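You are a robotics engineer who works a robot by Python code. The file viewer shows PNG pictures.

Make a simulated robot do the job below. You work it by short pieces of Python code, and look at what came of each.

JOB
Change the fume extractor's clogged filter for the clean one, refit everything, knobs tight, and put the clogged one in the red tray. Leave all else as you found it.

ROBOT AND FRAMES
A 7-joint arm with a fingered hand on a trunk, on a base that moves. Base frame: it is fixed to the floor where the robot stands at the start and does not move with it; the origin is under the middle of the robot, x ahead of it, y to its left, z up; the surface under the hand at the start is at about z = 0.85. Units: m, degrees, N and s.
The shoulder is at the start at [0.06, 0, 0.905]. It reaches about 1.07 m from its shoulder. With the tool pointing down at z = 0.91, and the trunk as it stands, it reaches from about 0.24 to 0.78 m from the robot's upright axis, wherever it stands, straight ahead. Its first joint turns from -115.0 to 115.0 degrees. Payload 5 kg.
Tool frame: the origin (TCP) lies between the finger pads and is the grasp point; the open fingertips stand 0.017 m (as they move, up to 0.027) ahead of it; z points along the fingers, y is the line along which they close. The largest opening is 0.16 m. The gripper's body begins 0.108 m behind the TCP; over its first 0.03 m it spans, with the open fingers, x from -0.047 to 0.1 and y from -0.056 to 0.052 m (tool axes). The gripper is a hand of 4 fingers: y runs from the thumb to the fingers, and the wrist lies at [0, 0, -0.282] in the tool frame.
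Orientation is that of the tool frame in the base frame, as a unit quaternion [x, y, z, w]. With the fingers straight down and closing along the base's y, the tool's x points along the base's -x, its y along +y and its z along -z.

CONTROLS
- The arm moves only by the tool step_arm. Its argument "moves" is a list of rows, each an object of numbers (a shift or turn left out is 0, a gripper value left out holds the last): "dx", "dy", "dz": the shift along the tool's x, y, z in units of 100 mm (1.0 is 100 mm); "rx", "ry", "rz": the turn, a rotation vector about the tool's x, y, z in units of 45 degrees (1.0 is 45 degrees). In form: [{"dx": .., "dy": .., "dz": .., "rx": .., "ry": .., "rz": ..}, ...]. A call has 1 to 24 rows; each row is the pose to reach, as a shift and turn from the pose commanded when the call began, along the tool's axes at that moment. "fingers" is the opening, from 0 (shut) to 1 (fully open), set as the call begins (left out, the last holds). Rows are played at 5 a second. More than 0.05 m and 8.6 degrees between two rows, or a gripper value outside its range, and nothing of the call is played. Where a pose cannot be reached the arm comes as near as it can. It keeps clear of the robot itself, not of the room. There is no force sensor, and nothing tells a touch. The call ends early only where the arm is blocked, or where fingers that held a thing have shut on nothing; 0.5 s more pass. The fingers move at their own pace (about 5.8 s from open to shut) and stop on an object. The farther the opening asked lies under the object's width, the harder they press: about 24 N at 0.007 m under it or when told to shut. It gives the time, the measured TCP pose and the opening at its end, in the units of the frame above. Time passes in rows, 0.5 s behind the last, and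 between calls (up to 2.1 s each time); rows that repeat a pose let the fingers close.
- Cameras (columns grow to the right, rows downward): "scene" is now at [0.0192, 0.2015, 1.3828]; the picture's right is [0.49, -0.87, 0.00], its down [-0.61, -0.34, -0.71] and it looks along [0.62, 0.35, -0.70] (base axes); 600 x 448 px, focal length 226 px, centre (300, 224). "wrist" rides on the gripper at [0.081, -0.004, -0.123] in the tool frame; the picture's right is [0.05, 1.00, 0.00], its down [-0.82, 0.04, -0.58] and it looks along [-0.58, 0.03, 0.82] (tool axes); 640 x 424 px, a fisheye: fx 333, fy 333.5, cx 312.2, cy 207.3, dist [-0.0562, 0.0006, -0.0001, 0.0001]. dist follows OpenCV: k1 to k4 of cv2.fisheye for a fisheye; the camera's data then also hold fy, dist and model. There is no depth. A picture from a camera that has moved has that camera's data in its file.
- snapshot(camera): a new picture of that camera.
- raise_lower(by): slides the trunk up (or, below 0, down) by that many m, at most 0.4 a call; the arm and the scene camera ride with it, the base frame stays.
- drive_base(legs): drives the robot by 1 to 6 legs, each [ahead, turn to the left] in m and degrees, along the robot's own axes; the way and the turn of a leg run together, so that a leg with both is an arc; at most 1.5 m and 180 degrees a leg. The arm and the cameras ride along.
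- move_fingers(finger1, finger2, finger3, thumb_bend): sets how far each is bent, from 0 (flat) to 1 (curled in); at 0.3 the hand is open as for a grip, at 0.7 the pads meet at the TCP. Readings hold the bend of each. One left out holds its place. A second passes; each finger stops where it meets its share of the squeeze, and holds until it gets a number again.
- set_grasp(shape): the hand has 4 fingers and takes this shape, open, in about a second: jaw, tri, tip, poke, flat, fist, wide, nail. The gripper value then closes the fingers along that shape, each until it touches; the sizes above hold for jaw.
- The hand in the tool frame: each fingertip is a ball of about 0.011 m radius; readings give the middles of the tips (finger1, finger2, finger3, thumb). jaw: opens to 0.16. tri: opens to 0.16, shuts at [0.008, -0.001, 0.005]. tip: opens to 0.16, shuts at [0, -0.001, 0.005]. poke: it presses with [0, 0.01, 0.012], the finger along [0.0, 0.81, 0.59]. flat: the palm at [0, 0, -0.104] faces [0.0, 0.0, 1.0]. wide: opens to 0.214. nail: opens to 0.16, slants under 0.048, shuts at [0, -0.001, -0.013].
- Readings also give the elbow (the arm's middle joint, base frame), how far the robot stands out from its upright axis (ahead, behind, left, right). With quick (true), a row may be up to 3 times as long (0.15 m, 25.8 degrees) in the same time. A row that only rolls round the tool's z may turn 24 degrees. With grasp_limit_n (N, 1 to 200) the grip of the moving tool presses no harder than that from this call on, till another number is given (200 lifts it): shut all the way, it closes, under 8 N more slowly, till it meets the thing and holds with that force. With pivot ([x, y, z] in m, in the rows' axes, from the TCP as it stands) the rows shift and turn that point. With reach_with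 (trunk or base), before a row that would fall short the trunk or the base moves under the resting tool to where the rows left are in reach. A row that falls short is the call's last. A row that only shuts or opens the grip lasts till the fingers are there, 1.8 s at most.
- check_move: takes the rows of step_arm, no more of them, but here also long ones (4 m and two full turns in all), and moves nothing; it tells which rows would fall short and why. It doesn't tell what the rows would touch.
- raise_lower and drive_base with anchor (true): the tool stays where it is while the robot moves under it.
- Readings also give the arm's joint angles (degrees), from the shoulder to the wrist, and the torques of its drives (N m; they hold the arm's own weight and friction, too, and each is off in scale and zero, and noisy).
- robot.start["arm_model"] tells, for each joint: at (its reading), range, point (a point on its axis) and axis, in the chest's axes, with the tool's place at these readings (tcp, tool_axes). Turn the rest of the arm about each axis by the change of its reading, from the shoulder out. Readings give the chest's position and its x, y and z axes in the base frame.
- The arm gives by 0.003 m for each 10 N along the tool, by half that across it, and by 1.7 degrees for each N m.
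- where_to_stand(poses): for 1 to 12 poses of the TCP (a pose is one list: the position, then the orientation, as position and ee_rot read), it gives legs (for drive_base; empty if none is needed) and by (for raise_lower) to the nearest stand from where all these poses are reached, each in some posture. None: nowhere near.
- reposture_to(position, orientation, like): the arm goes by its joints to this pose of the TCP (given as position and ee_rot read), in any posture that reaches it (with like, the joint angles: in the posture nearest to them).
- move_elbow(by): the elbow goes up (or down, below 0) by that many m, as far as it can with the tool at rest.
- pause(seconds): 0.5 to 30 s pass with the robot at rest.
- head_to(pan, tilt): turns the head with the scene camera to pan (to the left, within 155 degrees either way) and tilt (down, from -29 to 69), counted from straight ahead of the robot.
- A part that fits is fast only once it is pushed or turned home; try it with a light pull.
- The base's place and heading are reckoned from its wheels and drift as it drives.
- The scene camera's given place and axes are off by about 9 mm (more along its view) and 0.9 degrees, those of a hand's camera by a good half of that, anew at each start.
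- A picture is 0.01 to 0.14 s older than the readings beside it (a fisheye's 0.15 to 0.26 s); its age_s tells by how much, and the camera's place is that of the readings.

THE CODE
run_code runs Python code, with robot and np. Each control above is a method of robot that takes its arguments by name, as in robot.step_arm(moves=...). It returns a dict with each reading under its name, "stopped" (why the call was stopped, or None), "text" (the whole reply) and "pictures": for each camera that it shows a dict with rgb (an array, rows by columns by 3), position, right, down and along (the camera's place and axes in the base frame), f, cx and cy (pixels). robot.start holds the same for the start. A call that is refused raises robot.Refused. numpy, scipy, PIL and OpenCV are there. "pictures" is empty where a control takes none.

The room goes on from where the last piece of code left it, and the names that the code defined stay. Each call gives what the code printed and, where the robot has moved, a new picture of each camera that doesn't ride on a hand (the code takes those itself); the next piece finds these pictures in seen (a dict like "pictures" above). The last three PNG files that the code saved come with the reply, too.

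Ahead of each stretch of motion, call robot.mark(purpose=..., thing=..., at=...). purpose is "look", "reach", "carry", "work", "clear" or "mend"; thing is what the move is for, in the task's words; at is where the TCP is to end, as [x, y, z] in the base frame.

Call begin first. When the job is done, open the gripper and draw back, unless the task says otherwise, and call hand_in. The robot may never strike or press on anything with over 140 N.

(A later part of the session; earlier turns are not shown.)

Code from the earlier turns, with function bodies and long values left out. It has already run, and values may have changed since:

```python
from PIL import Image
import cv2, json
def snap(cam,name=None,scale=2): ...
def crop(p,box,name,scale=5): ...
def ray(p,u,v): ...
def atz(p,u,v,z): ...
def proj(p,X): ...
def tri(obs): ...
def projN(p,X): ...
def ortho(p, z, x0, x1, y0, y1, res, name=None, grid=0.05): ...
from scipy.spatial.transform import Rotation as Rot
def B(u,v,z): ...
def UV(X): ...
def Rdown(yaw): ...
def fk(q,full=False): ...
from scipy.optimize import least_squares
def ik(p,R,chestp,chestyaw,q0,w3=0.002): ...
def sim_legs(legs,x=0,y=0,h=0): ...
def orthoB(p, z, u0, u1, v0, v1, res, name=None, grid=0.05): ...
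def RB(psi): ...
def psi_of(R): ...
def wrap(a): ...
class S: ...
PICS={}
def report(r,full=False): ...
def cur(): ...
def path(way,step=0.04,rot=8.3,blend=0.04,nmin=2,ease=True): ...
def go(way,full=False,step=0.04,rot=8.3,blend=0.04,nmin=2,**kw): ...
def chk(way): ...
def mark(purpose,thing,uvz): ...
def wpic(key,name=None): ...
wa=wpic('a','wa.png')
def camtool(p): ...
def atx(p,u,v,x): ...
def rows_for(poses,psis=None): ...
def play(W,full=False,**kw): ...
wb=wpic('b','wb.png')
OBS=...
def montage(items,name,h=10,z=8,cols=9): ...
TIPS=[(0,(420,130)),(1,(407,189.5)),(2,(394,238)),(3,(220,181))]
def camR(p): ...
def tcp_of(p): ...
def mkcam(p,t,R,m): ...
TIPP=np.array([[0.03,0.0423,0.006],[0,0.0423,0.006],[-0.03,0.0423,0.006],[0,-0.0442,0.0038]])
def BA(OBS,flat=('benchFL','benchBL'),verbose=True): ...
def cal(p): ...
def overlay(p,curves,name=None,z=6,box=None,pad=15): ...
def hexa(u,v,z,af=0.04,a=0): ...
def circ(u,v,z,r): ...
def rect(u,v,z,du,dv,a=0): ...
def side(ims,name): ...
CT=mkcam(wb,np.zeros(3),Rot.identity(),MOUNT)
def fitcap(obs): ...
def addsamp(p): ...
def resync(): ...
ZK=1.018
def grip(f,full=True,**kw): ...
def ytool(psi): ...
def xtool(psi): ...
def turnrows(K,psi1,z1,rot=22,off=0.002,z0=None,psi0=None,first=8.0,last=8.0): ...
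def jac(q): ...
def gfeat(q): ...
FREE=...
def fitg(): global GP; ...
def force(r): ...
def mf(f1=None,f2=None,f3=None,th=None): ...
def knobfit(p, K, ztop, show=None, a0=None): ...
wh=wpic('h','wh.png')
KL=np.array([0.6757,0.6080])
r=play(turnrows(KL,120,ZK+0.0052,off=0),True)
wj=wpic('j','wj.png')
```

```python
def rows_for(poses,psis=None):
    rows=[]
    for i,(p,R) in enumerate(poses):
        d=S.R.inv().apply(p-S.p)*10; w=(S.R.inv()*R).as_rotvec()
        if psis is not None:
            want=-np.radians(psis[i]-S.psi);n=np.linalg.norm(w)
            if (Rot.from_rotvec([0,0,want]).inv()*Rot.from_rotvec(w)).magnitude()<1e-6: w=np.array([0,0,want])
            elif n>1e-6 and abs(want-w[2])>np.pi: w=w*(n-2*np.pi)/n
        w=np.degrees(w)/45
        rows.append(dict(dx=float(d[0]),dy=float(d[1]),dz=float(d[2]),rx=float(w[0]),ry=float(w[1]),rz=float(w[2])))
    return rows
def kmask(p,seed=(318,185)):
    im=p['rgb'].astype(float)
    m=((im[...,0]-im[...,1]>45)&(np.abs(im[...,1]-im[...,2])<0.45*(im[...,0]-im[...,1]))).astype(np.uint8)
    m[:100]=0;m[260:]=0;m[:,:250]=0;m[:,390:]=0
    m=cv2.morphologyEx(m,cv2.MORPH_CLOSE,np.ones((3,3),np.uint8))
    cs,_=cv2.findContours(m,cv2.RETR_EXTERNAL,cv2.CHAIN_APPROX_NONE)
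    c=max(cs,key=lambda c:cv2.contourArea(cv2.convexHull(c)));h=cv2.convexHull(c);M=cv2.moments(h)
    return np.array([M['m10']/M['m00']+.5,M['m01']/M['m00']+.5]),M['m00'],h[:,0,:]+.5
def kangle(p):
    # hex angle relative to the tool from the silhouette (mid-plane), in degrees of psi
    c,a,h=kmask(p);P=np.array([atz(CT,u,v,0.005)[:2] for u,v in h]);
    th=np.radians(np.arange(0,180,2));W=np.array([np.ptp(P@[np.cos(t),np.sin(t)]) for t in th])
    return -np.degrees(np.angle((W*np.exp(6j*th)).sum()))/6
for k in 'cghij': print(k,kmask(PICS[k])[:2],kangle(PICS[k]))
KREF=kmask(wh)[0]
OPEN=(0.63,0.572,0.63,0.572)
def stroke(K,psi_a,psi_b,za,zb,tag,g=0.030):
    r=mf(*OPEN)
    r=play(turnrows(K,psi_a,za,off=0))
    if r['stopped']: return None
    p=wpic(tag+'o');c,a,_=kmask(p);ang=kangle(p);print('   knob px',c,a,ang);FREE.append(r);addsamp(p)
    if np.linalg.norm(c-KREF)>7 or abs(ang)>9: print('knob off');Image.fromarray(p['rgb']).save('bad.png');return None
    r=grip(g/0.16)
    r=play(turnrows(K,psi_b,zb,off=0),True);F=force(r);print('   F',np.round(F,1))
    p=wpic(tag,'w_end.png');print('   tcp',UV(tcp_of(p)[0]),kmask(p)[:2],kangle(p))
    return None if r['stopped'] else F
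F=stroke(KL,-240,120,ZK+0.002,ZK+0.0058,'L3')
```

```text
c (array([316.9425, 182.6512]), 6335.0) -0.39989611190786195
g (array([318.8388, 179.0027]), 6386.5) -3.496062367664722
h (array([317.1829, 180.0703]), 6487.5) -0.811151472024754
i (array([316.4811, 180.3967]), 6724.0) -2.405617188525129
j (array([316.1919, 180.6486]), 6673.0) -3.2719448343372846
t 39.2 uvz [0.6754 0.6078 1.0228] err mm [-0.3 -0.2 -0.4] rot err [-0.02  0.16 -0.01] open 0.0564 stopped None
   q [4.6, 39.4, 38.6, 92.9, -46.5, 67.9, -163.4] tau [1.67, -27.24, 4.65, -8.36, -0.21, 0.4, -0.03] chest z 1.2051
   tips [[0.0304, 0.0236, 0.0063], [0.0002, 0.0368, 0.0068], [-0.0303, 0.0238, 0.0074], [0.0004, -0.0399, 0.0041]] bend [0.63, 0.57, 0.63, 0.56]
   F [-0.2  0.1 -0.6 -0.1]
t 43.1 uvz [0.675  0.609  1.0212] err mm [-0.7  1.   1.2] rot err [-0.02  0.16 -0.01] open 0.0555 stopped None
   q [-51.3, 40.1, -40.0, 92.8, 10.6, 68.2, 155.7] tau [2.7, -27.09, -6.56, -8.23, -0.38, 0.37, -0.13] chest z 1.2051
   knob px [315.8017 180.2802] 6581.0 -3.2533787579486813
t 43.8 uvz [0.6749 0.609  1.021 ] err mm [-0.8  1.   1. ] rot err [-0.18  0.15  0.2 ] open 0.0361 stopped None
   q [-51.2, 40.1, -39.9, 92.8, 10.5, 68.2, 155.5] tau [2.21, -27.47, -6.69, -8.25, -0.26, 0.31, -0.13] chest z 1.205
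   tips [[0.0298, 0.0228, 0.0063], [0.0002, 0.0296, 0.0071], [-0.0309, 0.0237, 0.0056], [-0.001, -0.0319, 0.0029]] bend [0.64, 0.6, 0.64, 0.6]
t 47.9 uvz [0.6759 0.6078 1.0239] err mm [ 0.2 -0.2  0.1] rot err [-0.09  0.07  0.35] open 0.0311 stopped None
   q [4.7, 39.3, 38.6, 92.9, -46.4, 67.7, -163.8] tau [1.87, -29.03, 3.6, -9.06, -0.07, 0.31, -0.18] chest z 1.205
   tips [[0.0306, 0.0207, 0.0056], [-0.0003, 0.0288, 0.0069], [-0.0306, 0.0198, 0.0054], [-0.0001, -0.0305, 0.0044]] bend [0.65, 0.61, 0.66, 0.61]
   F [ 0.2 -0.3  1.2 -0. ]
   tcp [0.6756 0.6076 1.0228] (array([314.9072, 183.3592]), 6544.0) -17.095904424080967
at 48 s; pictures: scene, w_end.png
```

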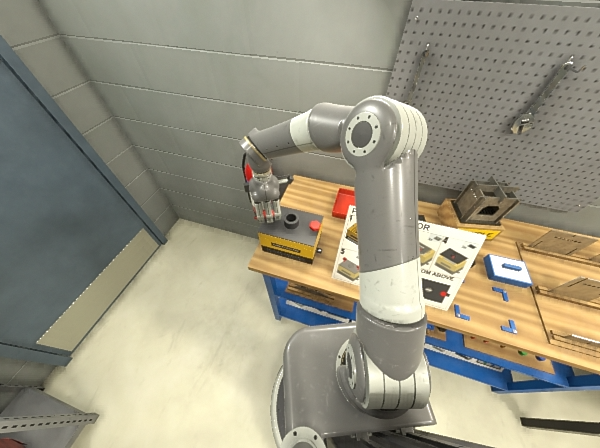

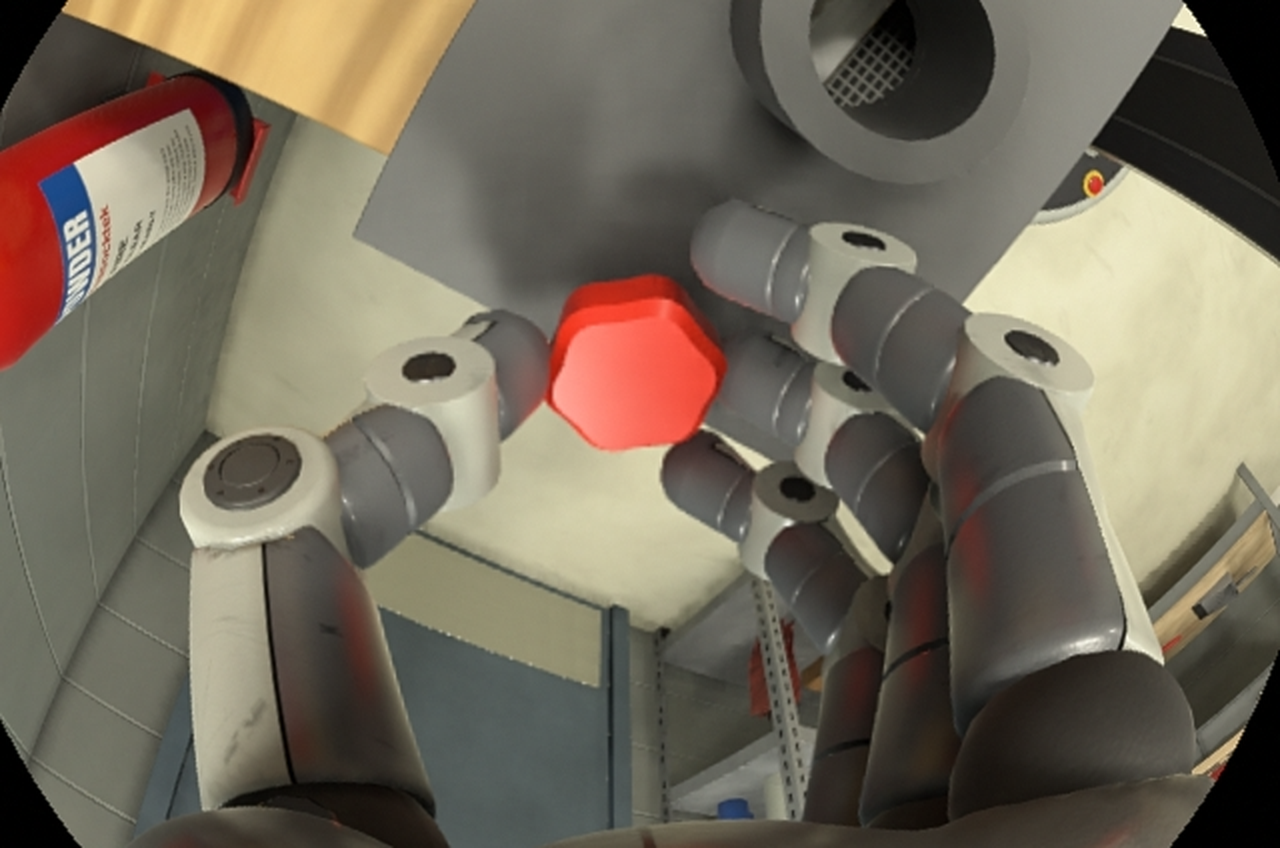

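```python
OBS['lidBL'].update({'c':(286.5,13),'h':(210,49),'j':(174.5,117)})
OBS['lidBR'].update({'c':(616,97),'e':(278,363.5)})
OBS['lidFL'].update({'c':(282.5,264.8),'e':(204.5,68.5),'h':(343.7,262.7)})
OBS['lidFR'].update({'h':(610.5,144.7)})
OBS['benchFL'].update({'c':(263.5,225.7)})
OBS['benchBL'].update({'e':(569,233),'g':(7.5,145.5)})
OBS['foot'].update({'c':(574,63.5)})
OBS['screwL'].update({'c':(279,89.3),'e':(333,65.2)})
OBS['tabF']={'a':(309.7,26.2),'c':(268.7,101),'e':(325.7,49.2),'b':(271,82.3)}
OBS['tabB']={'a':(326.5,26.5),'c':(268.7,75.7),'e':(350.3,61.5),'b':(271,61.2)}
OBS['sp'].update({'e':(243,312.3),'h':(510.5,114)})
montage([(n+':'+k,PICS[k],uv) for n,d in OBS.items() for k,uv in d.items() if k in 'ceghj' or n[:3]=='tab'],'m.png')
MOUNT2,CAMS,PTS=BA(OBS)
```

```text
cost 802.6837604741252 dof 97 mount [-1.8718 -3.6941  1.4305] [-0.5978  0.6203  0.0989] sd [0.3848 0.4908 0.6995 1.084  2.9293 4.0702] drift [ 0.0025 -0.0048  0.0052]
lidBL [0.7501 0.6244 0.9926] [0.4 0.4 0.8] {'b': [0.1, 0.0], 'a': [0.1, 1.1], '2': [-0.5, 0.5], '1': [-0.8, -0.2], 'c': [-0.0, 0.3], 'h': [-0.7, 0.5], 'j': [-0.0, -0.3]}
lidBR [0.7519 0.4081 0.993 ] [0.9 0.9 0.8] {'b': [-0.5, -1.1], 'a': [0.4, -0.7], '2': [0.6, 0.7], '1': [0.5, 0.7], 'c': [0.4, -1.2], 'e': [-4.0, 0.2]}
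lidFL [0.6018 0.6239 0.9924] [0.3 0.4 0.8] {'b': [0.3, 0.2], 'a': [0.3, 0.9], '2': [0.3, -0.5], '1': [-0.0, -0.1], 'c': [-0.2, 0.9], 'e': [1.5, -0.6], 'h': [1.3, 0.1]}
lidFR [0.6028 0.4065 0.9926] [1.1 0.8 0.8] {'1': [0.0, -0.3], '0': [0.4, -0.3], 'h': [0.1, -0.3]}
kl [0.676  0.6078 1.0176] [0.3 0.3 0.9] {'b': [-0.1, 0.0], 'a': [0.1, 0.1], '2': [-0.3, -0.3], '1': [0.2, -0.1]}
kr [0.6773 0.4223 1.0176] [0.9 0.7 0.9] {'b': [-0.5, 0.4], 'a': [0.7, 0.1], '2': [-0.3, 0.1], '1': [-0.4, 0.1]}
sp [0.6771 0.5165 1.0251] [0.5 0.4 0.8] {'a': [1.0, -0.5], '2': [-0.1, 0.2], '1': [-0.1, 0.3], 'e': [-1.1, 0.3], 'h': [-0.3, -0.1]}
benchFL [0.5149 0.6536 0.8473] [0.9 0.9 1.5] {'b': [0.4, -0.5], 'a': [-1.1, -0.3], 'c': [-0.1, -0.5]}
benchBL [1.1167 0.6605 0.8468] [1.8 2.2 1.5] {'a': [1.3, -2.3], '2': [0.8, 0.3], 'e': [-3.3, 2.3], 'g': [0.2, 1.2]}
foot [0.7597 0.3219 0.8566] [1.5 1.8 2.1] {'b': [-0.2, -0.4], '2': [0.1, -0.4], 'c': [0.3, 0.2]}
cardTL [0.7201 0.3211 1.1154] [1.4 1.  0.9] {'a': [-0.3, 0.1], '2': [-0.1, 0.4], '1': [0.3, 0.2], '0': [-0.2, -0.1]}
screwL [0.6751 0.636  0.8565] [0.4 0.3 1.5] {'a': [-0.5, 0.1], '2': [0.0, -1.2], 'c': [0.3, 0.1], 'e': [1.0, -0.0]}
bs1 [ 0.569  -0.1361  0.8565] [4.1 2.7 6.1] {'0': [0.1, 0.2], '1': [-0.2, -0.3]}
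bs2 [ 0.5691 -0.3141  0.8541] [5.1 3.6 4.6] {'0': [0.2, 0.3], '1': [-0.2, -0.4]}
tabF [0.6626 0.6451 0.853 ] [0.4 0.3 1.5] {'a': [-0.8, -0.2], 'c': [0.6, 0.3], 'e': [1.4, -0.6], 'b': [1.0, 0.4]}
tabB [0.6865 0.6463 0.8507] [0.4 0.3 1.5] {'a': [-0.8, -0.3], 'c': [-0.1, -0.2], 'e': [0.5, 0.1], 'b': [0.6, 0.2]}
[array([-1. ,  0.3]), array([-1. , -0.8]), array([-0.4, -0.9]), array([-0.6,  2.2])]
at 48 s; pictures: m.png
```

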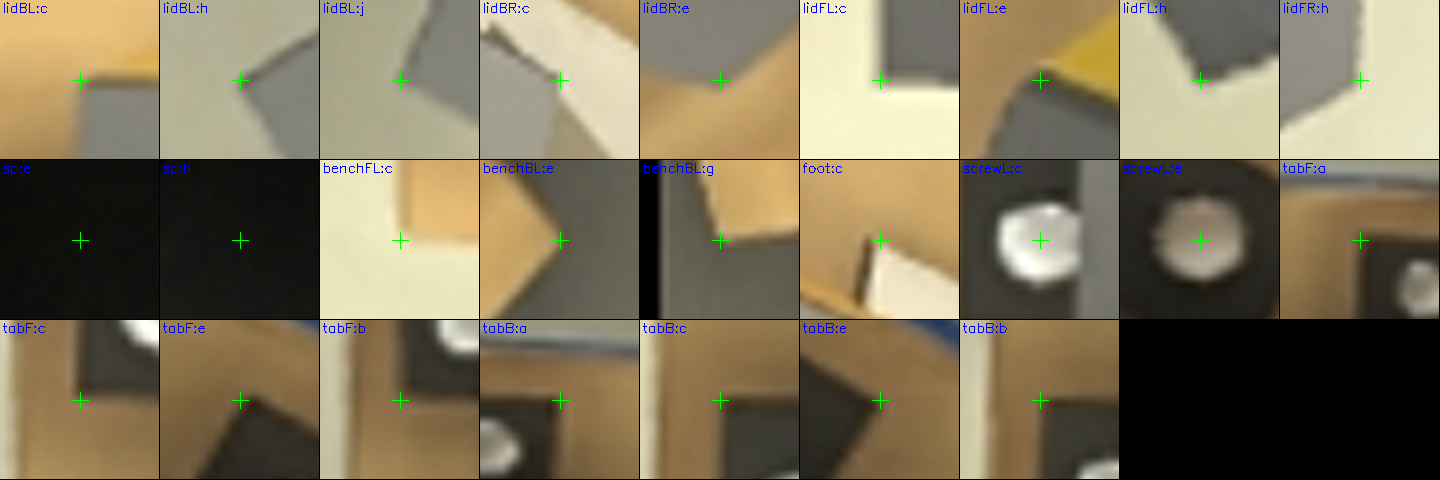

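```python
import inspect
def BA(OBS,verbose=True,loose='abehj',same=(('benchFL','benchBL'),('lidBL','lidBR'),('lidBL','lidFL'),('lidBL','lidFR'),('kl','kr'))):
    names=list(OBS);keys=sorted({k for d in OBS.values() for k in d})
    base={k:tcp_of(PICS[k]) for k in keys}
    X0=np.array([tri([(cal(PICS[k]),*uv) for k,uv in OBS[n].items()])[0] for n in names])
    def cams(x):
        out={}
        for i,k in enumerate(keys):
            t,R=base[k];d=x[9+6*i:15+6*i]
            t=t+d[:3];R=Rot.from_rotvec(d[3:])*R
            if k in('0','1'):
                D=Rot.from_rotvec([0,0,x[8]]);t=D.apply(t)+[x[6],x[7],0];R=D*R
            out[k]=mkcam(PICS[k],t,R,x[:6])
        return out
    o=9+6*len(keys)
    def f(x):
        C=cams(x);X=x[o:].reshape(-1,3);res=[]
        for n,Xi in zip(names,X):
            for k,uv in OBS[n].items(): res+=list((proj(C[k],Xi)-uv)/0.4)
        c=mkcam(wa,np.zeros(3),Rot.identity(),x[:6])
        for i,uv in TIPS: res+=list((proj(c,TIPP[i])-uv)/1.5)
        res+=list(x[:3]/0.004)+list(x[3:6]/0.007)+list(x[6:8]/0.01)+[x[8]/0.02]
        for i,k in enumerate(keys): res+=list(x[9+6*i:12+6*i]/0.0006)+list(x[12+6*i:15+6*i]/np.array([0.0018,0.0018,0.02 if k in loose else 0.0018]))
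        for a,b in same: res.append((X[names.index(a)][2]-X[names.index(b)][2])/0.0003)
        return np.array(res)
    s=least_squares(f,np.r_[np.zeros(o),X0.ravel()],x_scale=0.001)
    cov=np.linalg.inv(s.jac.T@s.jac);sd=np.sqrt(np.diag(cov))
    C=cams(s.x);X=dict(zip(names,s.x[o:].reshape(-1,3)))
    if verbose:
        print('cost',2*s.cost,'dof',len(s.fun)-len(s.x),'mount',s.x[:3]*1000,np.degrees(s.x[3:6]),'sd',sd[:6]*1000,'drift',s.x[6:9])
        for i,n in enumerate(names): print(n,UV(X[n]),np.round(sd[o+3*i:o+3*i+3]*1000,1),round(max(np.linalg.norm(proj(C[k],X[n])-uv) for k,uv in OBS[n].items()),1))
        for i,k in enumerate(keys): print(k,np.round(s.x[9+6*i:12+6*i]*1000,1),np.round(np.degrees(s.x[12+6*i:15+6*i]),2))
    return s.x[:6],C,X
MOUNT2,CAMS,PTS=BA(OBS)
```

```text
cost 93.53343874892828 dof 97 mount [-3.1256 -3.7548  1.5821] [-0.2901  0.6826 -0.0382] sd [0.4337 0.5189 0.7297 1.3714 3.0447 4.1593] drift [ 0.0027 -0.0054  0.0029]
lidBL [0.7498 0.6249 0.9908] [0.4 0.5 0.9] 0.7
lidBR [0.751  0.406  0.9907] [1.  1.  0.9] 0.5
lidFL [0.6017 0.6243 0.9908] [0.4 0.5 0.9] 0.7
lidFR [0.6024 0.405  0.9908] [1.2 0.9 0.9] 0.3
kl [0.6755 0.6078 1.0164] [0.4 0.4 0.9] 0.5
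kr [0.677  0.4219 1.0163] [1.  0.8 0.9] 0.5
sp [0.6764 0.5156 1.0237] [0.5 0.5 0.9] 0.5
benchFL [0.5174 0.6534 0.8498] [1.  1.  1.7] 0.3
benchBL [1.1116 0.6563 0.8499] [2.  2.3 1.7] 0.4
foot [0.7603 0.3199 0.8534] [1.6 1.9 2.3] 0.3
cardTL [0.7205 0.3198 1.1134] [1.4 1.1 1. ] 0.4
screwL [0.6755 0.6365 0.8561] [0.4 0.4 1.6] 0.4
bs1 [ 0.5677 -0.1369  0.8586] [4.3 2.9 6.8] 0.1
bs2 [ 0.5679 -0.3146  0.8553] [5.3 3.9 5.3] 0.2
tabF [0.6632 0.6456 0.8528] [0.4 0.4 1.6] 0.7
tabB [0.6871 0.6466 0.8513] [0.4 0.4 1.6] 0.4
0 [-0.3  0.  -0.5] [-0.04 -0.01  0.12]
1 [ 0.3 -0.   0.2] [-0.04 -0.04 -0.11]
2 [0.2 0.4 0.3] [ 0.05 -0.02 -0.01]
a [-0.2  0.4 -0. ] [0.04 0.05 0.18]
b [ 0.4 -0.6 -2. ] [-0.07 -0.01  0.04]
c [ 0.2 -0.2  0.8] [-0.1   0.02 -0.  ]
e [-0.3 -0.1  0.7] [ 0.08 -0.01 -2.56]
g [0.  0.2 0.2] [ 0.04 -0.05  0.04]
h [-0.4  0.2  0.3] [ 0.02 -0.06  0.29]
j [ 0.1 -0.3 -0.1] [-0.01  0.   -1.19]
at 48 s; pictures: none, as the robot has not moved
```

```python
MOUNT=MOUNT2;CT=mkcam(wb,np.zeros(3),Rot.identity(),MOUNT)
KR=np.array([0.677,0.4222]);SP=np.array([0.6763,0.5152])
PK1=np.array([0.825,0.478]);PK2=np.array([0.820,0.388])
mark("carry","left knob",(*PK1,0.877))
r=play([(*KL,1.026,120),(*KL,1.0285,120)]);F=force(r);print(F)
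if F[2]<3:
    r=play([(*KL,1.034,120),(*KL,1.043,120),(*KL,1.055,120),(*KL,1.07,120)],True);print(force(r))
wk=wpic('k','wk.png');print(kmask(wk)[:2],kangle(wk))
crop(snap('scene'),(230,150,340,270),'c0.png',8)
```

```text
t 48.8 uvz [0.6751 0.6071 1.0269] err mm [-0.6 -0.9 -1.6] rot err [0.07 0.09 0.1 ] open 0.0313 stopped None
   q [4.8, 38.9, 38.7, 92.8, -46.2, 68.2, -163.9] tau [0.92, -29.09, 4.41, -8.73, -0.02, 0.51, -0.12] chest z 1.205
[-0.8413 -0.332   1.9371 -0.029 ]
t 50.0 uvz [0.6773 0.6096 1.069 ] err mm [ 1.6  1.6 -1. ] rot err [0.16 0.02 0.1 ] open 0.0302 stopped None
   q [5.4, 36.0, 39.8, 90.8, -45.5, 73.5, -167.5] tau [2.41, -26.77, 3.35, -8.99, -0.16, 0.41, -0.1] chest z 1.205
   tips [[0.0293, 0.0252, 0.0066], [0.0, 0.0263, 0.0067], [-0.0302, 0.0244, 0.007], [-0.0009, -0.0283, 0.0044]] bend [0.63, 0.62, 0.63, 0.62]
[ 0.1815 -0.5944 -0.3486 -0.0967]
(array([316.1617, 141.6187]), 4116.5) -17.81108905276863
at 50 s; pictures: scene, wk.png, c0.png
```

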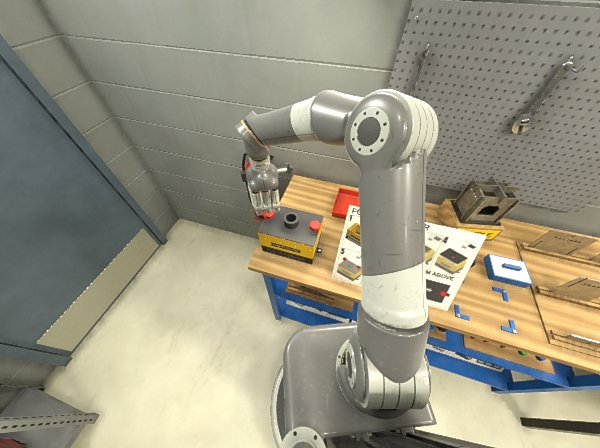

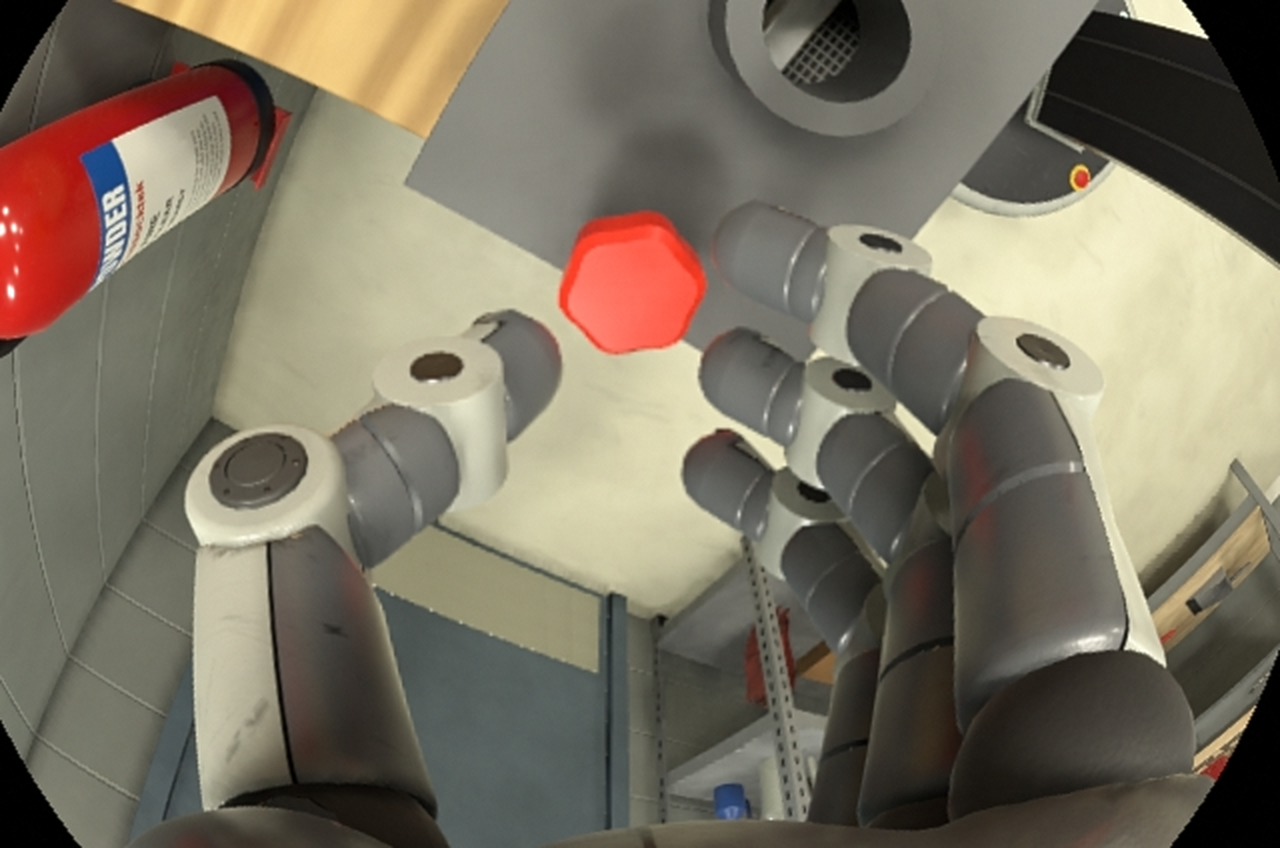

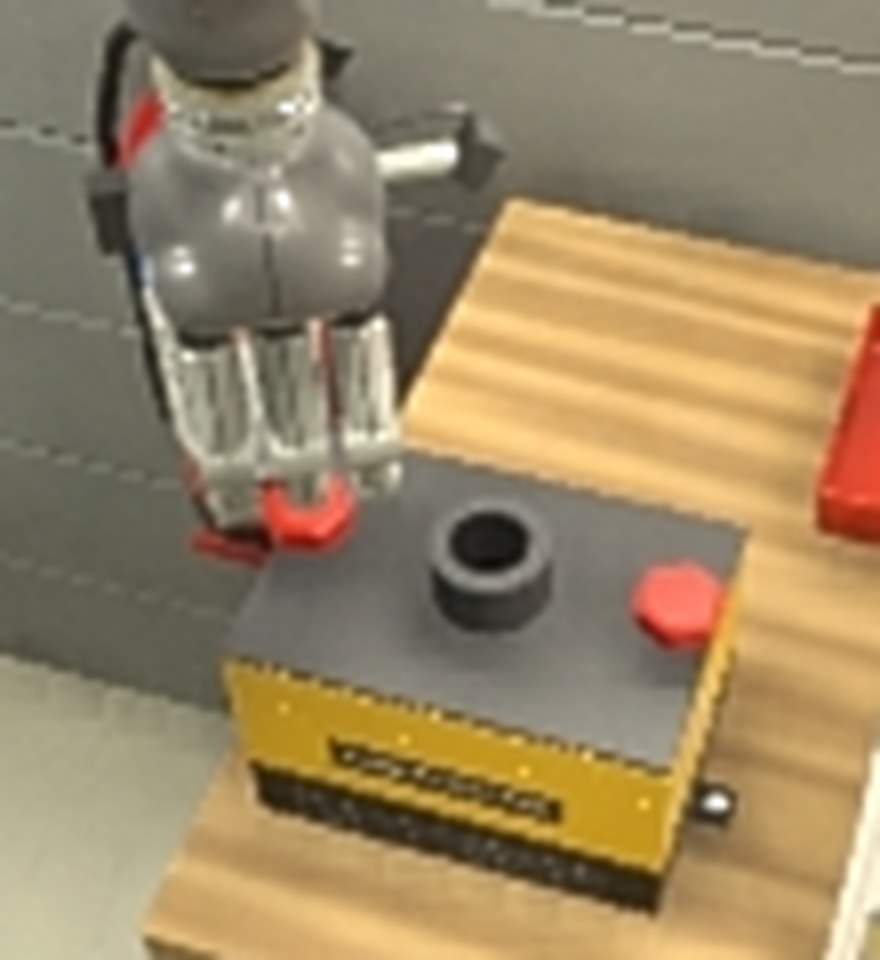

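```python
ZK=1.016
mark("mend","left knob",(*KL,ZK+0.0025))
r=mf(*OPEN)
W=turnrows(KL,-197.5,ZK+0.0025,off=0)
r=play(W,True,quick=True)
p=wpic('l','wl.png');c,a,_=kmask(p);ang=kangle(p);print(c,a,ang)
if np.linalg.norm(c-KREF)<8 and abs(ang)<8:
    r=grip(0.0,grasp_limit_n=16);print(force(r))
    p=wpic('m','wm.png')
```

```text
t 50.9 uvz [0.6768 0.6097 1.0691] err mm [ 1.1  1.7 -0.9] rot err [0.07 0.09 0.1 ] open 0.0548 stopped None
   q [5.4, 36.0, 39.8, 90.8, -45.5, 73.5, -167.5] tau [2.06, -27.09, 3.84, -9.7, -0.21, 0.31, -0.18] chest z 1.205
   tips [[0.0293, 0.0252, 0.0066], [0.0003, 0.0372, 0.0061], [-0.0299, 0.0237, 0.0065], [-0.0002, -0.0384, 0.0043]] bend [0.63, 0.57, 0.63, 0.57]
   F [ 0.3 -0.1  0.9 -0. ]
t 54.6 uvz [0.6762 0.6083 1.019 ] err mm [0.5 0.3 0.5] rot err [0.04 0.11 0.03] open 0.0548 stopped None
   q [-42.4, 36.6, -26.9, 93.1, 1.7, 64.5, 121.4] tau [1.86, -28.41, -4.24, -8.21, -0.24, 0.28, -0.22] chest z 1.205
   tips [[0.03, 0.0238, 0.0075], [0.0003, 0.0372, 0.0061], [-0.0299, 0.0237, 0.0065], [-0.0002, -0.0384, 0.0043]] bend [0.63, 0.57, 0.63, 0.57]
[317.7907 183.817 ] 6727.0 -0.7341331089821906
t 56.5 uvz [0.6749 0.6101 1.0187] err mm [-0.8  2.1  0.2] rot err [-0.07  0.14  0.03] open 0.0216 stopped None
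   q [-42.4, 36.7, -26.8, 92.9, 1.7, 64.5, 121.2] tau [2.21, -28.47, -6.08, -7.98, -0.74, 0.85, -0.2] chest z 1.205
   tips [[0.03, 0.0007, 0.0033], [0.0005, 0.0297, 0.0068], [-0.03, 0.0024, 0.003], [0.0, -0.0284, 0.0027]] bend [0.73, 0.6, 0.73, 0.62]
[-1.3325 -3.4767  2.0109  0.0396]
at 56 s; pictures: scene, wl.png, wm.png
```

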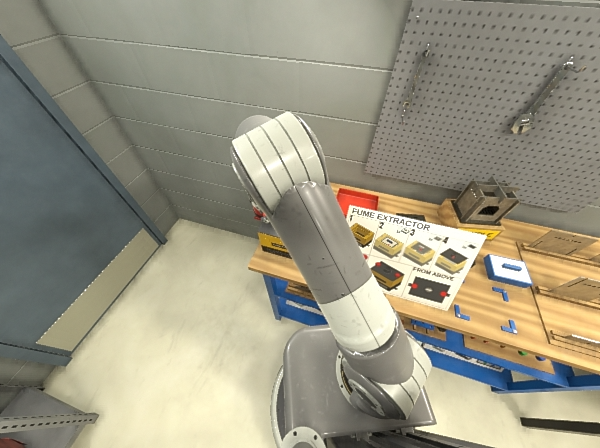

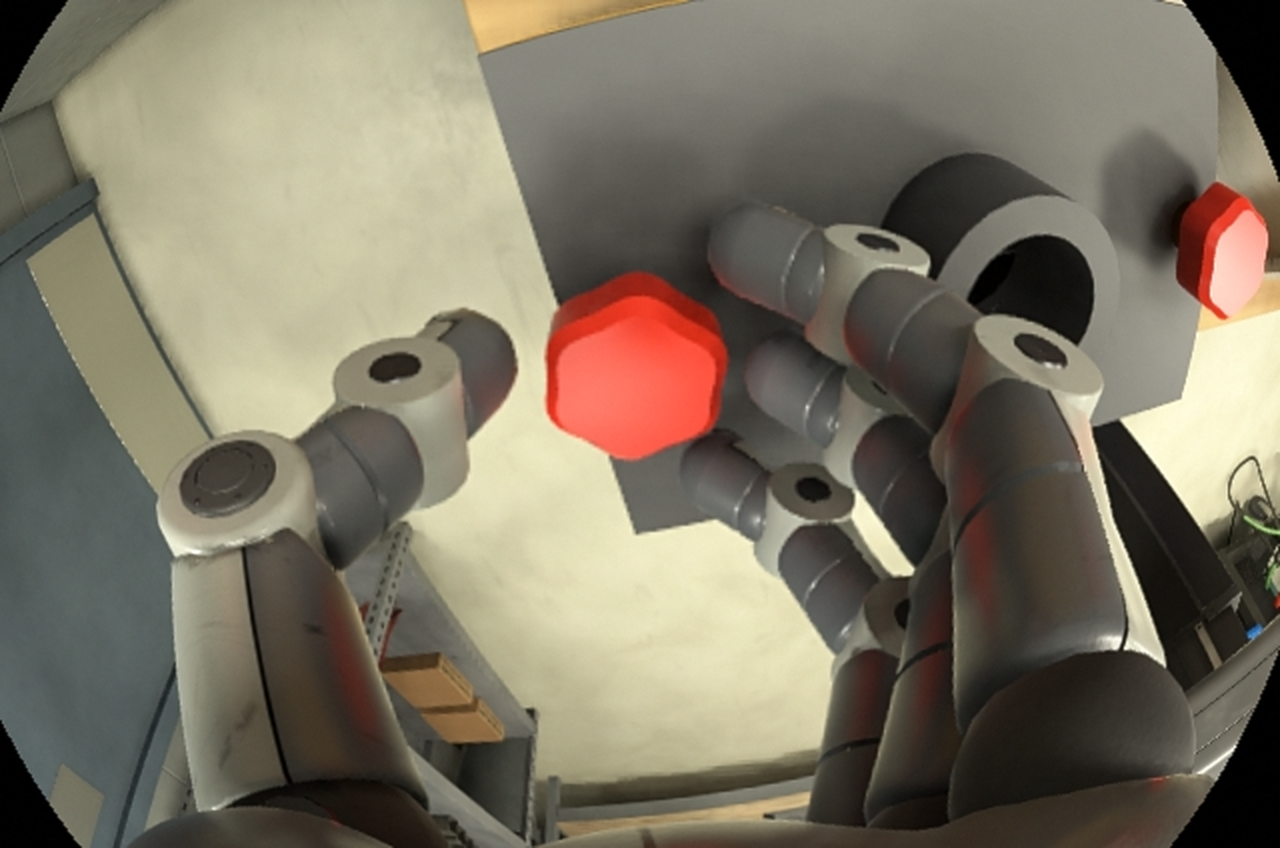

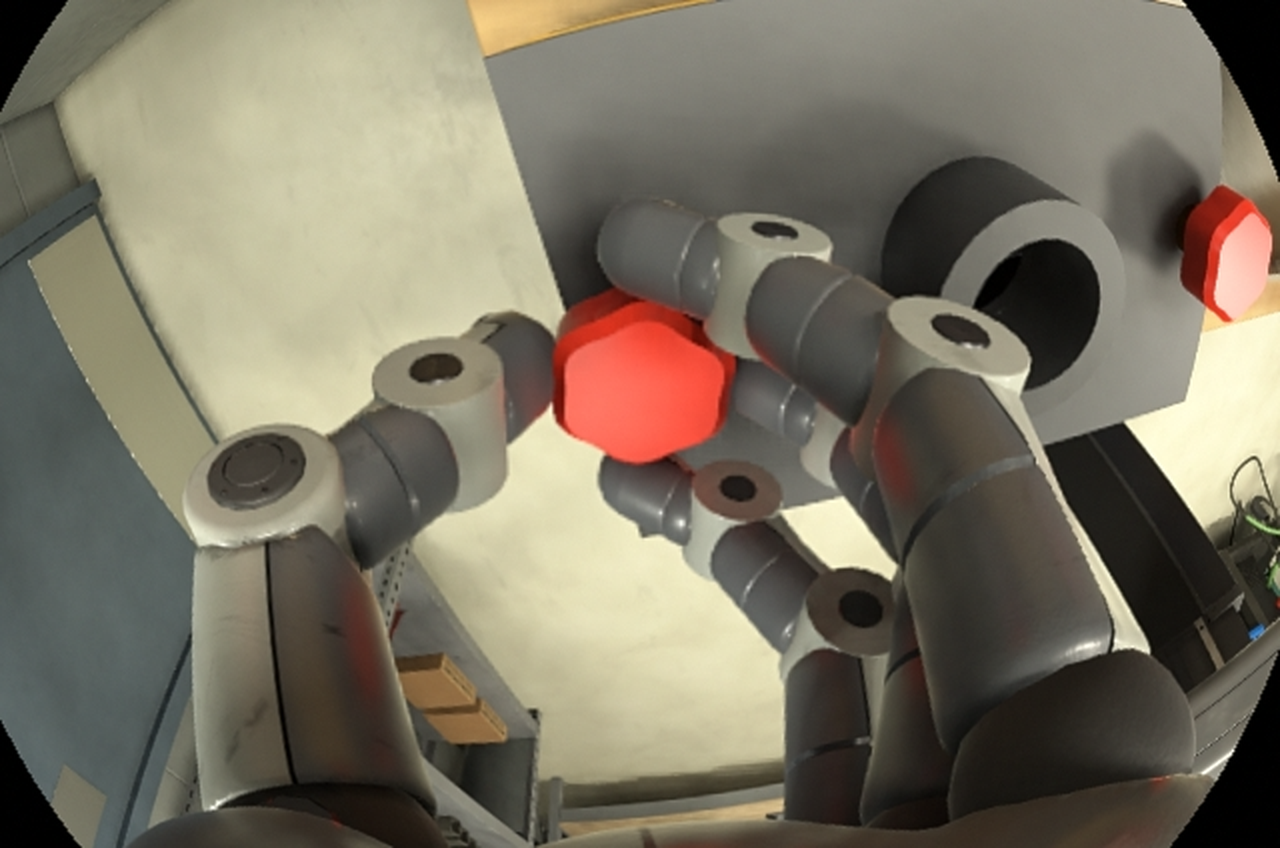

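```python
mark("work","left knob",(*KL,ZK+0.006))
r=play(turnrows(KL,120,ZK+0.0062,off=0),True);F=force(r);print(F)
p=wpic('n','wn.png');print(UV(tcp_of(p)[0]))
```

```text
t 60.1 uvz [0.6767 0.609  1.021 ] err mm [ 1.   1.  -1.2] rot err [ 0.02 -0.16  0.1 ] open 0.0176 stopped None
   q [5.4, 39.9, 39.8, 92.9, -47.8, 67.9, -162.7] tau [1.24, -26.78, 5.08, -5.98, 0.46, 1.18, -0.15] chest z 1.2051
   tips [[0.0298, -0.001, 0.0046], [-0.0001, 0.0313, 0.0079], [-0.0298, 0.0012, 0.003], [0.0001, -0.0264, 0.0047]] bend [0.74, 0.6, 0.74, 0.62]
[-3.7266 -1.6094 -1.2473  0.0063]
[0.6768 0.6089 1.0219]
at 60 s; pictures: scene, wn.png
```

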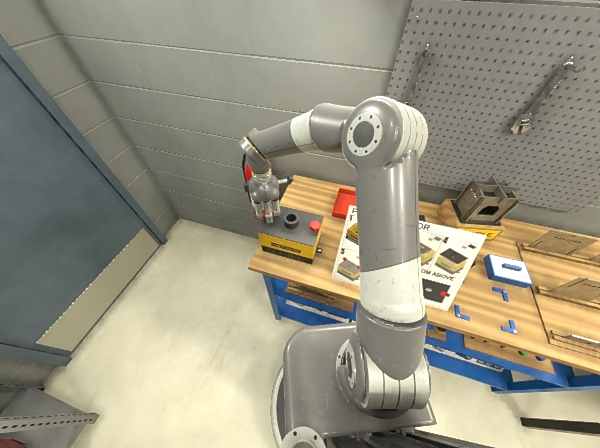

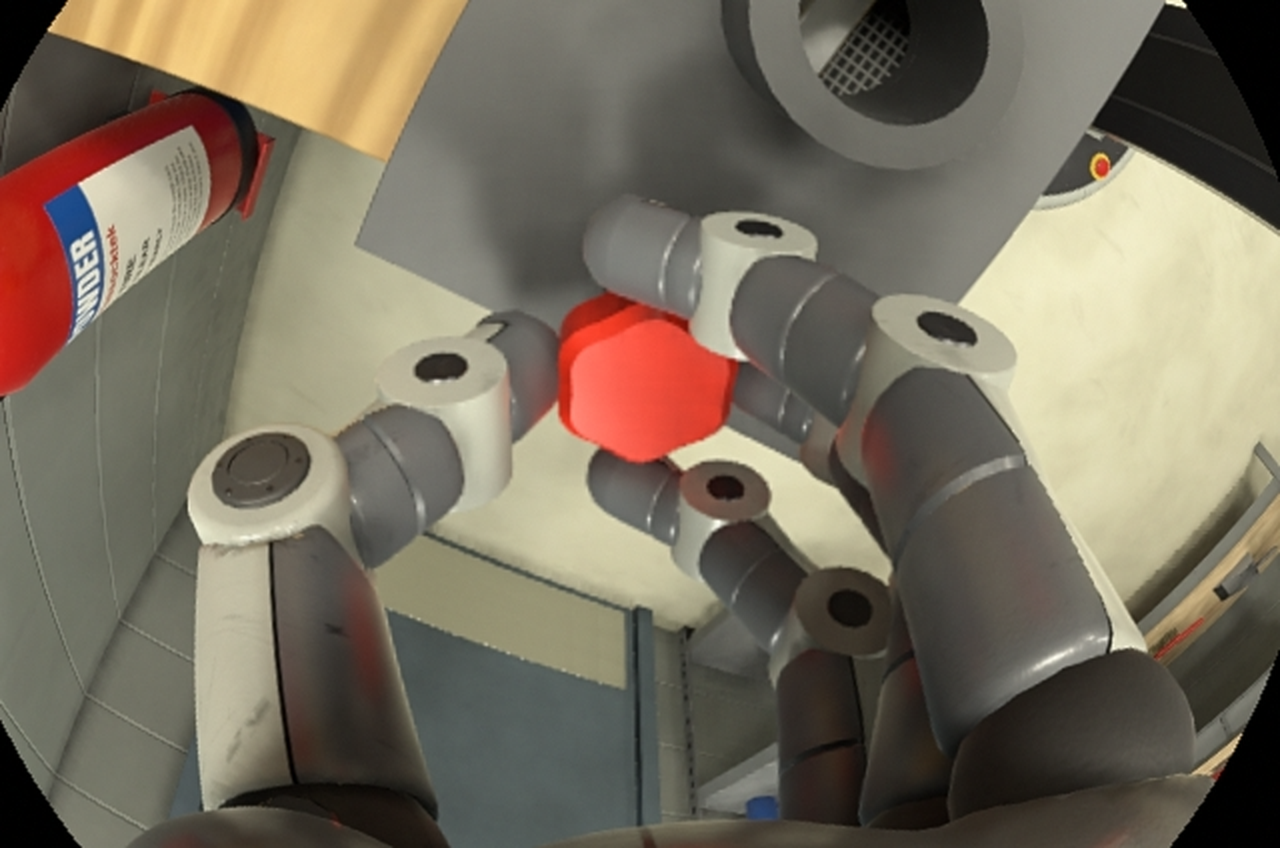

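```python
def kbot(p):
    c,a,h=kmask(p);return np.array([h[:,0].min(),h[:,0].max(),h[:,1].max()])
ref=kbot(PICS['n']);print(ref,kbot(PICS['m']))
mark("carry","left knob",(*PK1,0.876))
r=play([(*KL,1.025,120),(*KL,1.028,120)]);F=force(r);print(F)
p=wpic('o','wo.png');print(kbot(p))
if F[2]<4 and abs(kbot(p)[2]-ref[2])<3:
    r=play([(*KL,1.033,120),(*KL,1.040,120),(*KL,1.048,120),(*KL,1.056,120)],True);print(force(r))
    p=wpic('p','wp.png');print(kbot(p))
```

```text
[268.5 369.5 231.5] [275.5 367.5 232.5]
t 60.7 uvz [0.6772 0.609  1.027 ] err mm [ 1.5  1.  -1. ] rot err [-0.07 -0.09 -0.05] open 0.0177 stopped None
   q [5.5, 39.4, 40.0, 92.8, -47.6, 68.5, -163.0] tau [1.69, -28.02, 5.7, -7.34, 0.46, 1.46, -0.23] chest z 1.205
[-4.183  -2.5752  3.0697  0.0523]
[269.5 369.5 231.5]
t 62.0 uvz [0.6747 0.6082 1.0563] err mm [-1.   0.2  0.3] rot err [-0.07 -0.09 -0.01] open 0.0173 stopped None
   q [6.0, 37.3, 40.9, 91.6, -47.0, 72.2, -165.5] tau [1.25, -26.07, 3.97, -9.37, -0.29, 0.35, -0.19] chest z 1.205
   tips [[0.0298, -0.001, 0.0046], [0.0001, 0.0317, 0.0069], [-0.0298, 0.0012, 0.003], [-0.0006, -0.0257, 0.0034]] bend [0.74, 0.59, 0.74, 0.63]
[ 0.3191  0.0005 -0.5104  0.0086]
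[271.5 372.5 232.5]
at 62 s; pictures: scene, wo.png, wp.png
```

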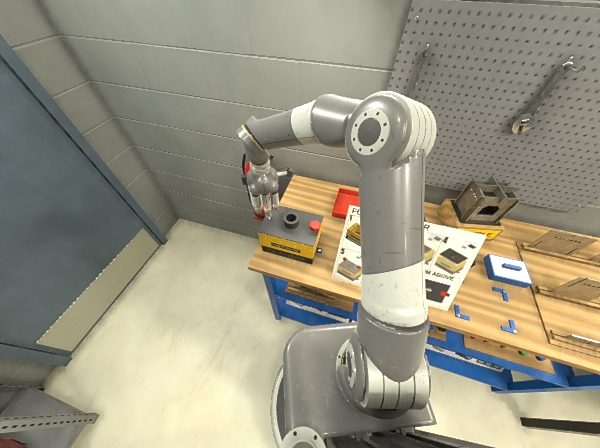

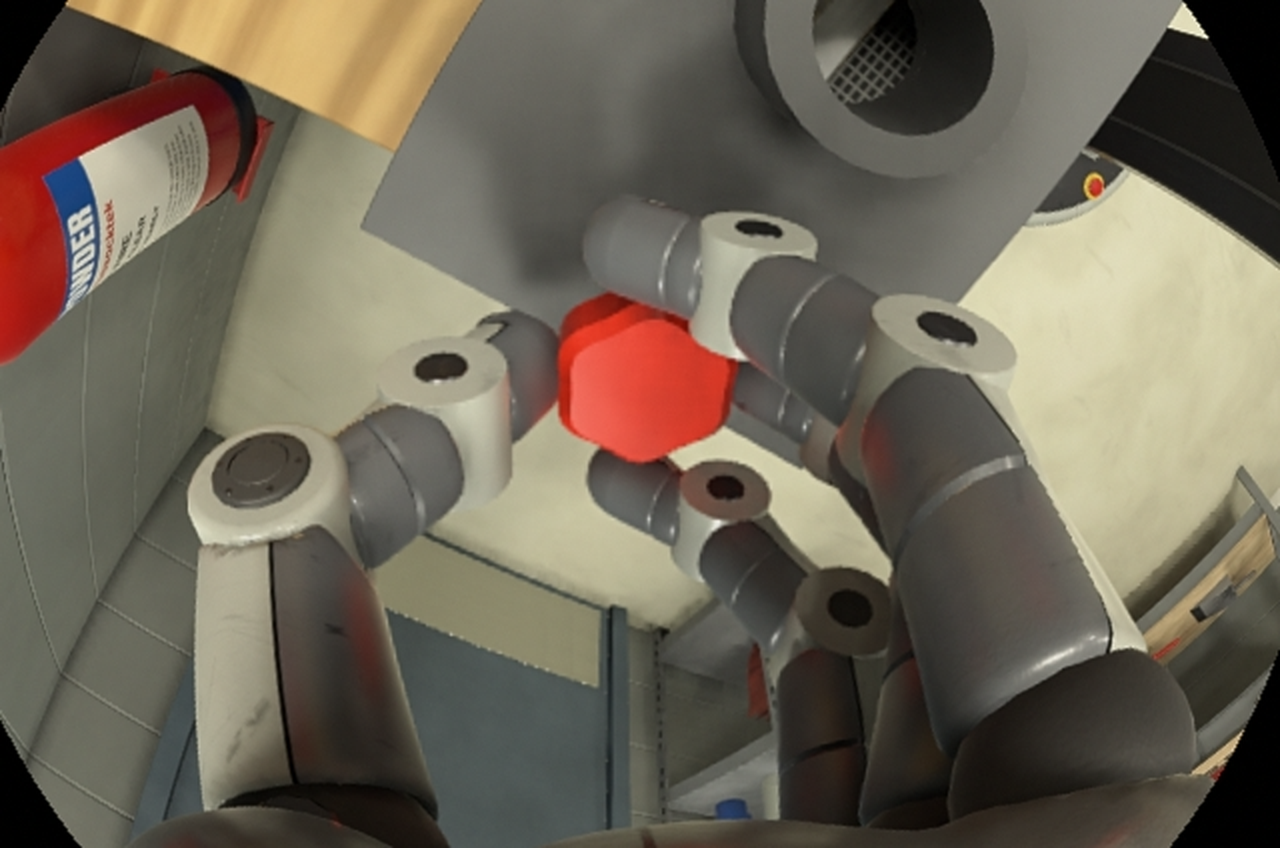

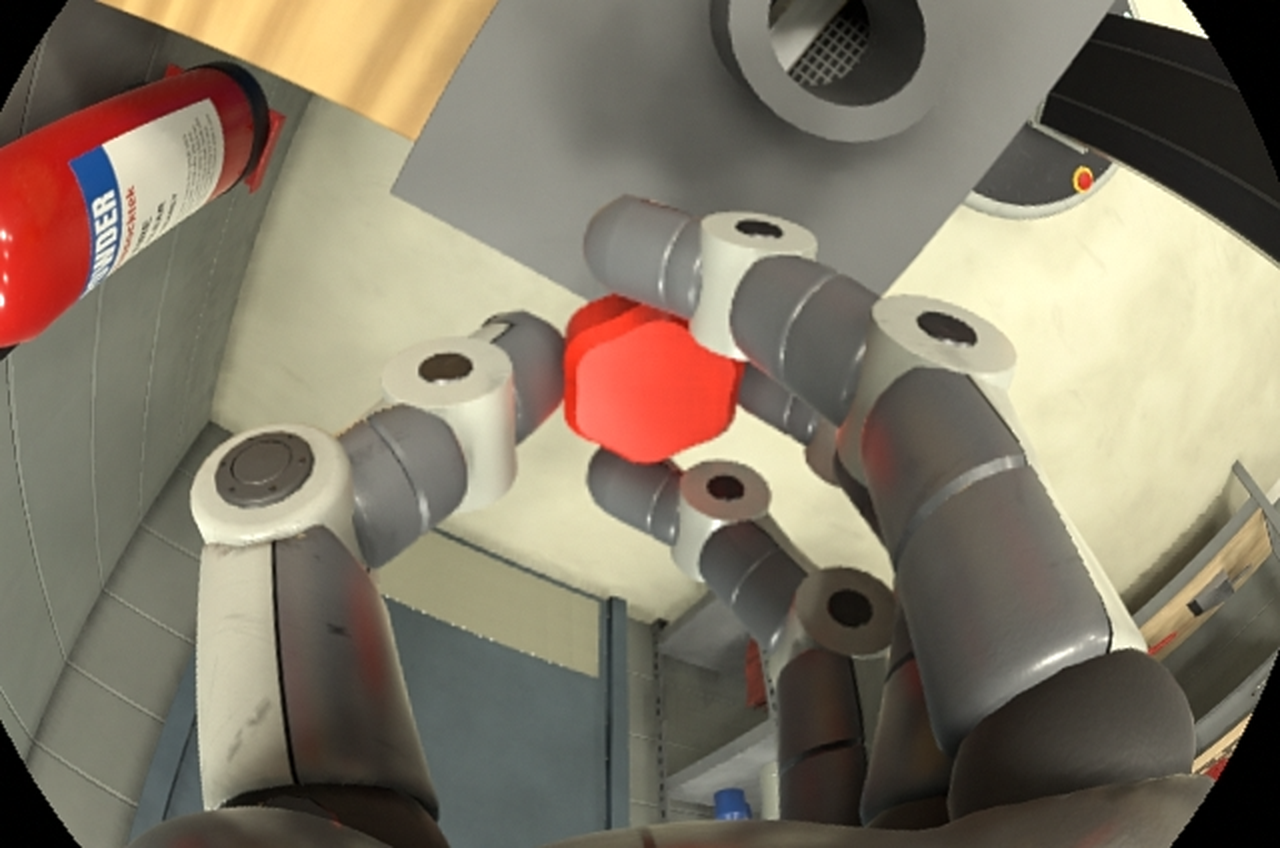

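```python
def cardclear(r):
    # distance of the arm's middle line from the card's top edge
    P,A,T=jac(r['joint angles']);C=np.array(r['chest axes']).T;cp=np.array(r['chest position'])
    pts=[UV(C@q+cp) for a,b in[(P[1],P[3]),(P[3],P[5]),(P[5],T)] for q in np.linspace(a,b,40)]
    edge=np.array([[0.7205,v,1.114] for v in np.linspace(-0.1,0.32,40)])
    return min(np.linalg.norm(edge-q,axis=1).min() for q in pts)
W=list(path([(0.70,0.595,1.075,60),(0.80,0.51,1.075,-150),(*PK1,1.02,-180),(*PK1,0.895,-180)],step=0.03,rot=22,blend=0.03))+[(*PK1,0.886,-180),(*PK1,0.880,-180)]
print(len(W))
print(robot.check_move(moves=rows_for([(B(*w[:3]),RB(w[3])) for w in W[:24]],[w[3] for w in W[:24]]))['text'])
if len(W)<=24:
    r=play(W,True,quick=True);print(force(r),cardclear(r))
    p=wpic('q','wq.png');print(kbot(p))
```

```text
22
every row is in reach
fingertips at the last pose, as now bent (base frame): [[0.648, 0.735, 0.876], [0.631, 0.694, 0.873], [0.592, 0.713, 0.877], [0.611, 0.749, 0.876]]
t 66.8 uvz [0.8242 0.4789 0.88  ] err mm [-0.8  0.9  0. ] rot err [0.17 0.32 0.15] open 0.0168 stopped None
   q [-15.7, 52.8, -16.6, 84.1, 4.6, 53.5, 90.2] tau [1.56, -32.72, -4.34, -9.05, -0.14, 0.23, -0.23] chest z 1.2054
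   tips [[0.0294, -0.0004, 0.0033], [-0.0007, 0.0315, 0.0073], [-0.0303, -0.0001, 0.0028], [-0.0006, -0.0257, 0.0034]] bend [0.74, 0.6, 0.74, 0.63]
[ 0.8412  0.6524 -1.0252  0.041 ] 0.17603162244304385
[281.5 369.5 231.5]
at 67 s; pictures: scene, wq.png
```

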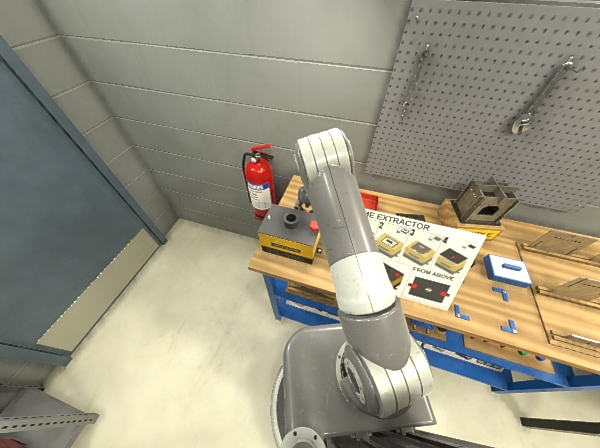

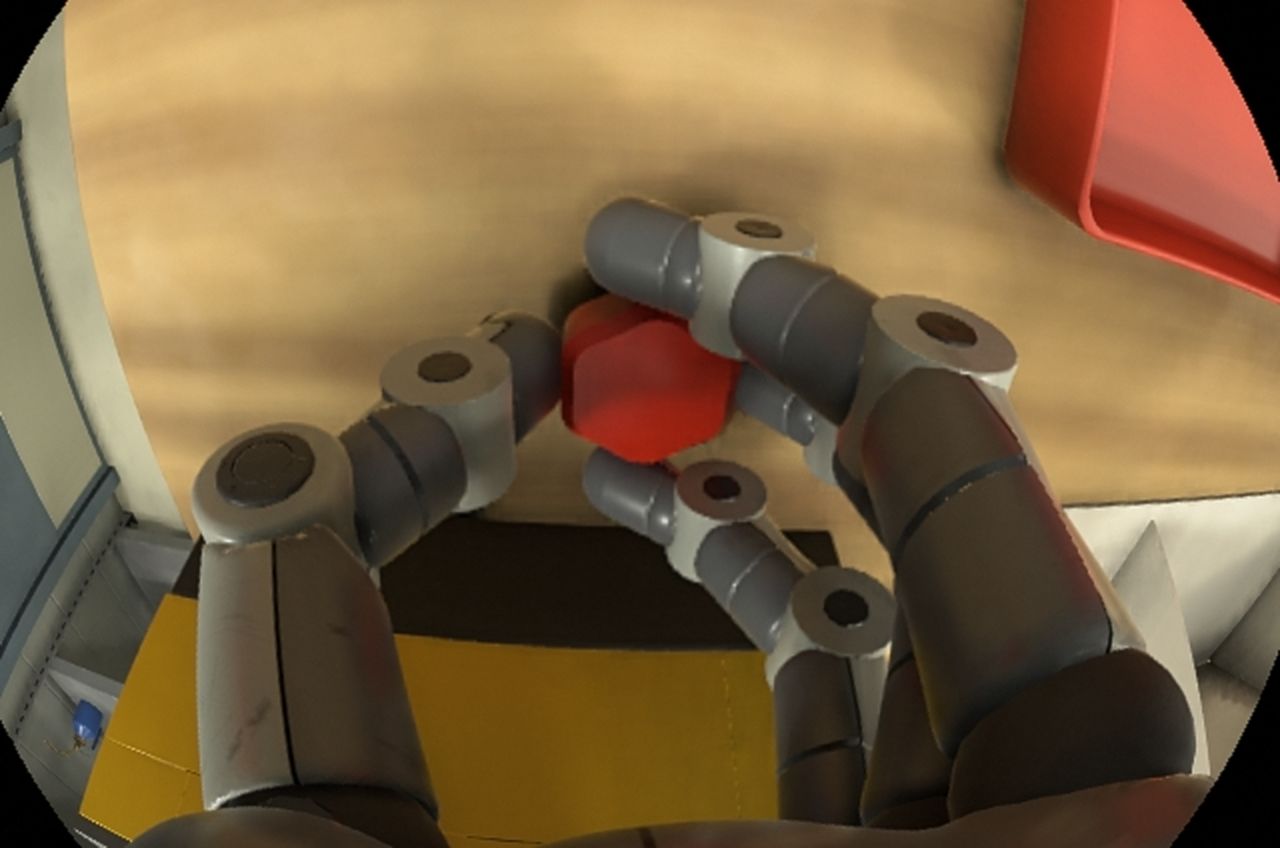

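```python
FREE.append(r);F0=force(r)
r=play([(*PK1,0.877,-180),(*PK1,0.8745,-180)]);print(force(r)-F0)
p=wpic('r','wr.png');print(kbot(p),UV(tcp_of(p)[0]))
```

```text
t 67.5 uvz [0.8238 0.4792 0.8728] err mm [-1.2  1.2 -1.7] rot err [0.06 0.34 0.15] open 0.0168 stopped None
   q [-15.7, 53.5, -16.5, 83.9, 4.9, 53.0, 90.3] tau [2.14, -33.39, -4.1, -8.14, -0.12, 0.26, -0.08] chest z 1.2053
[-0.2881 -0.334  -0.2989 -0.1198]
[281.5 369.5 231.5] [0.824  0.4798 0.8731]
at 67 s; pictures: scene, wr.png
```

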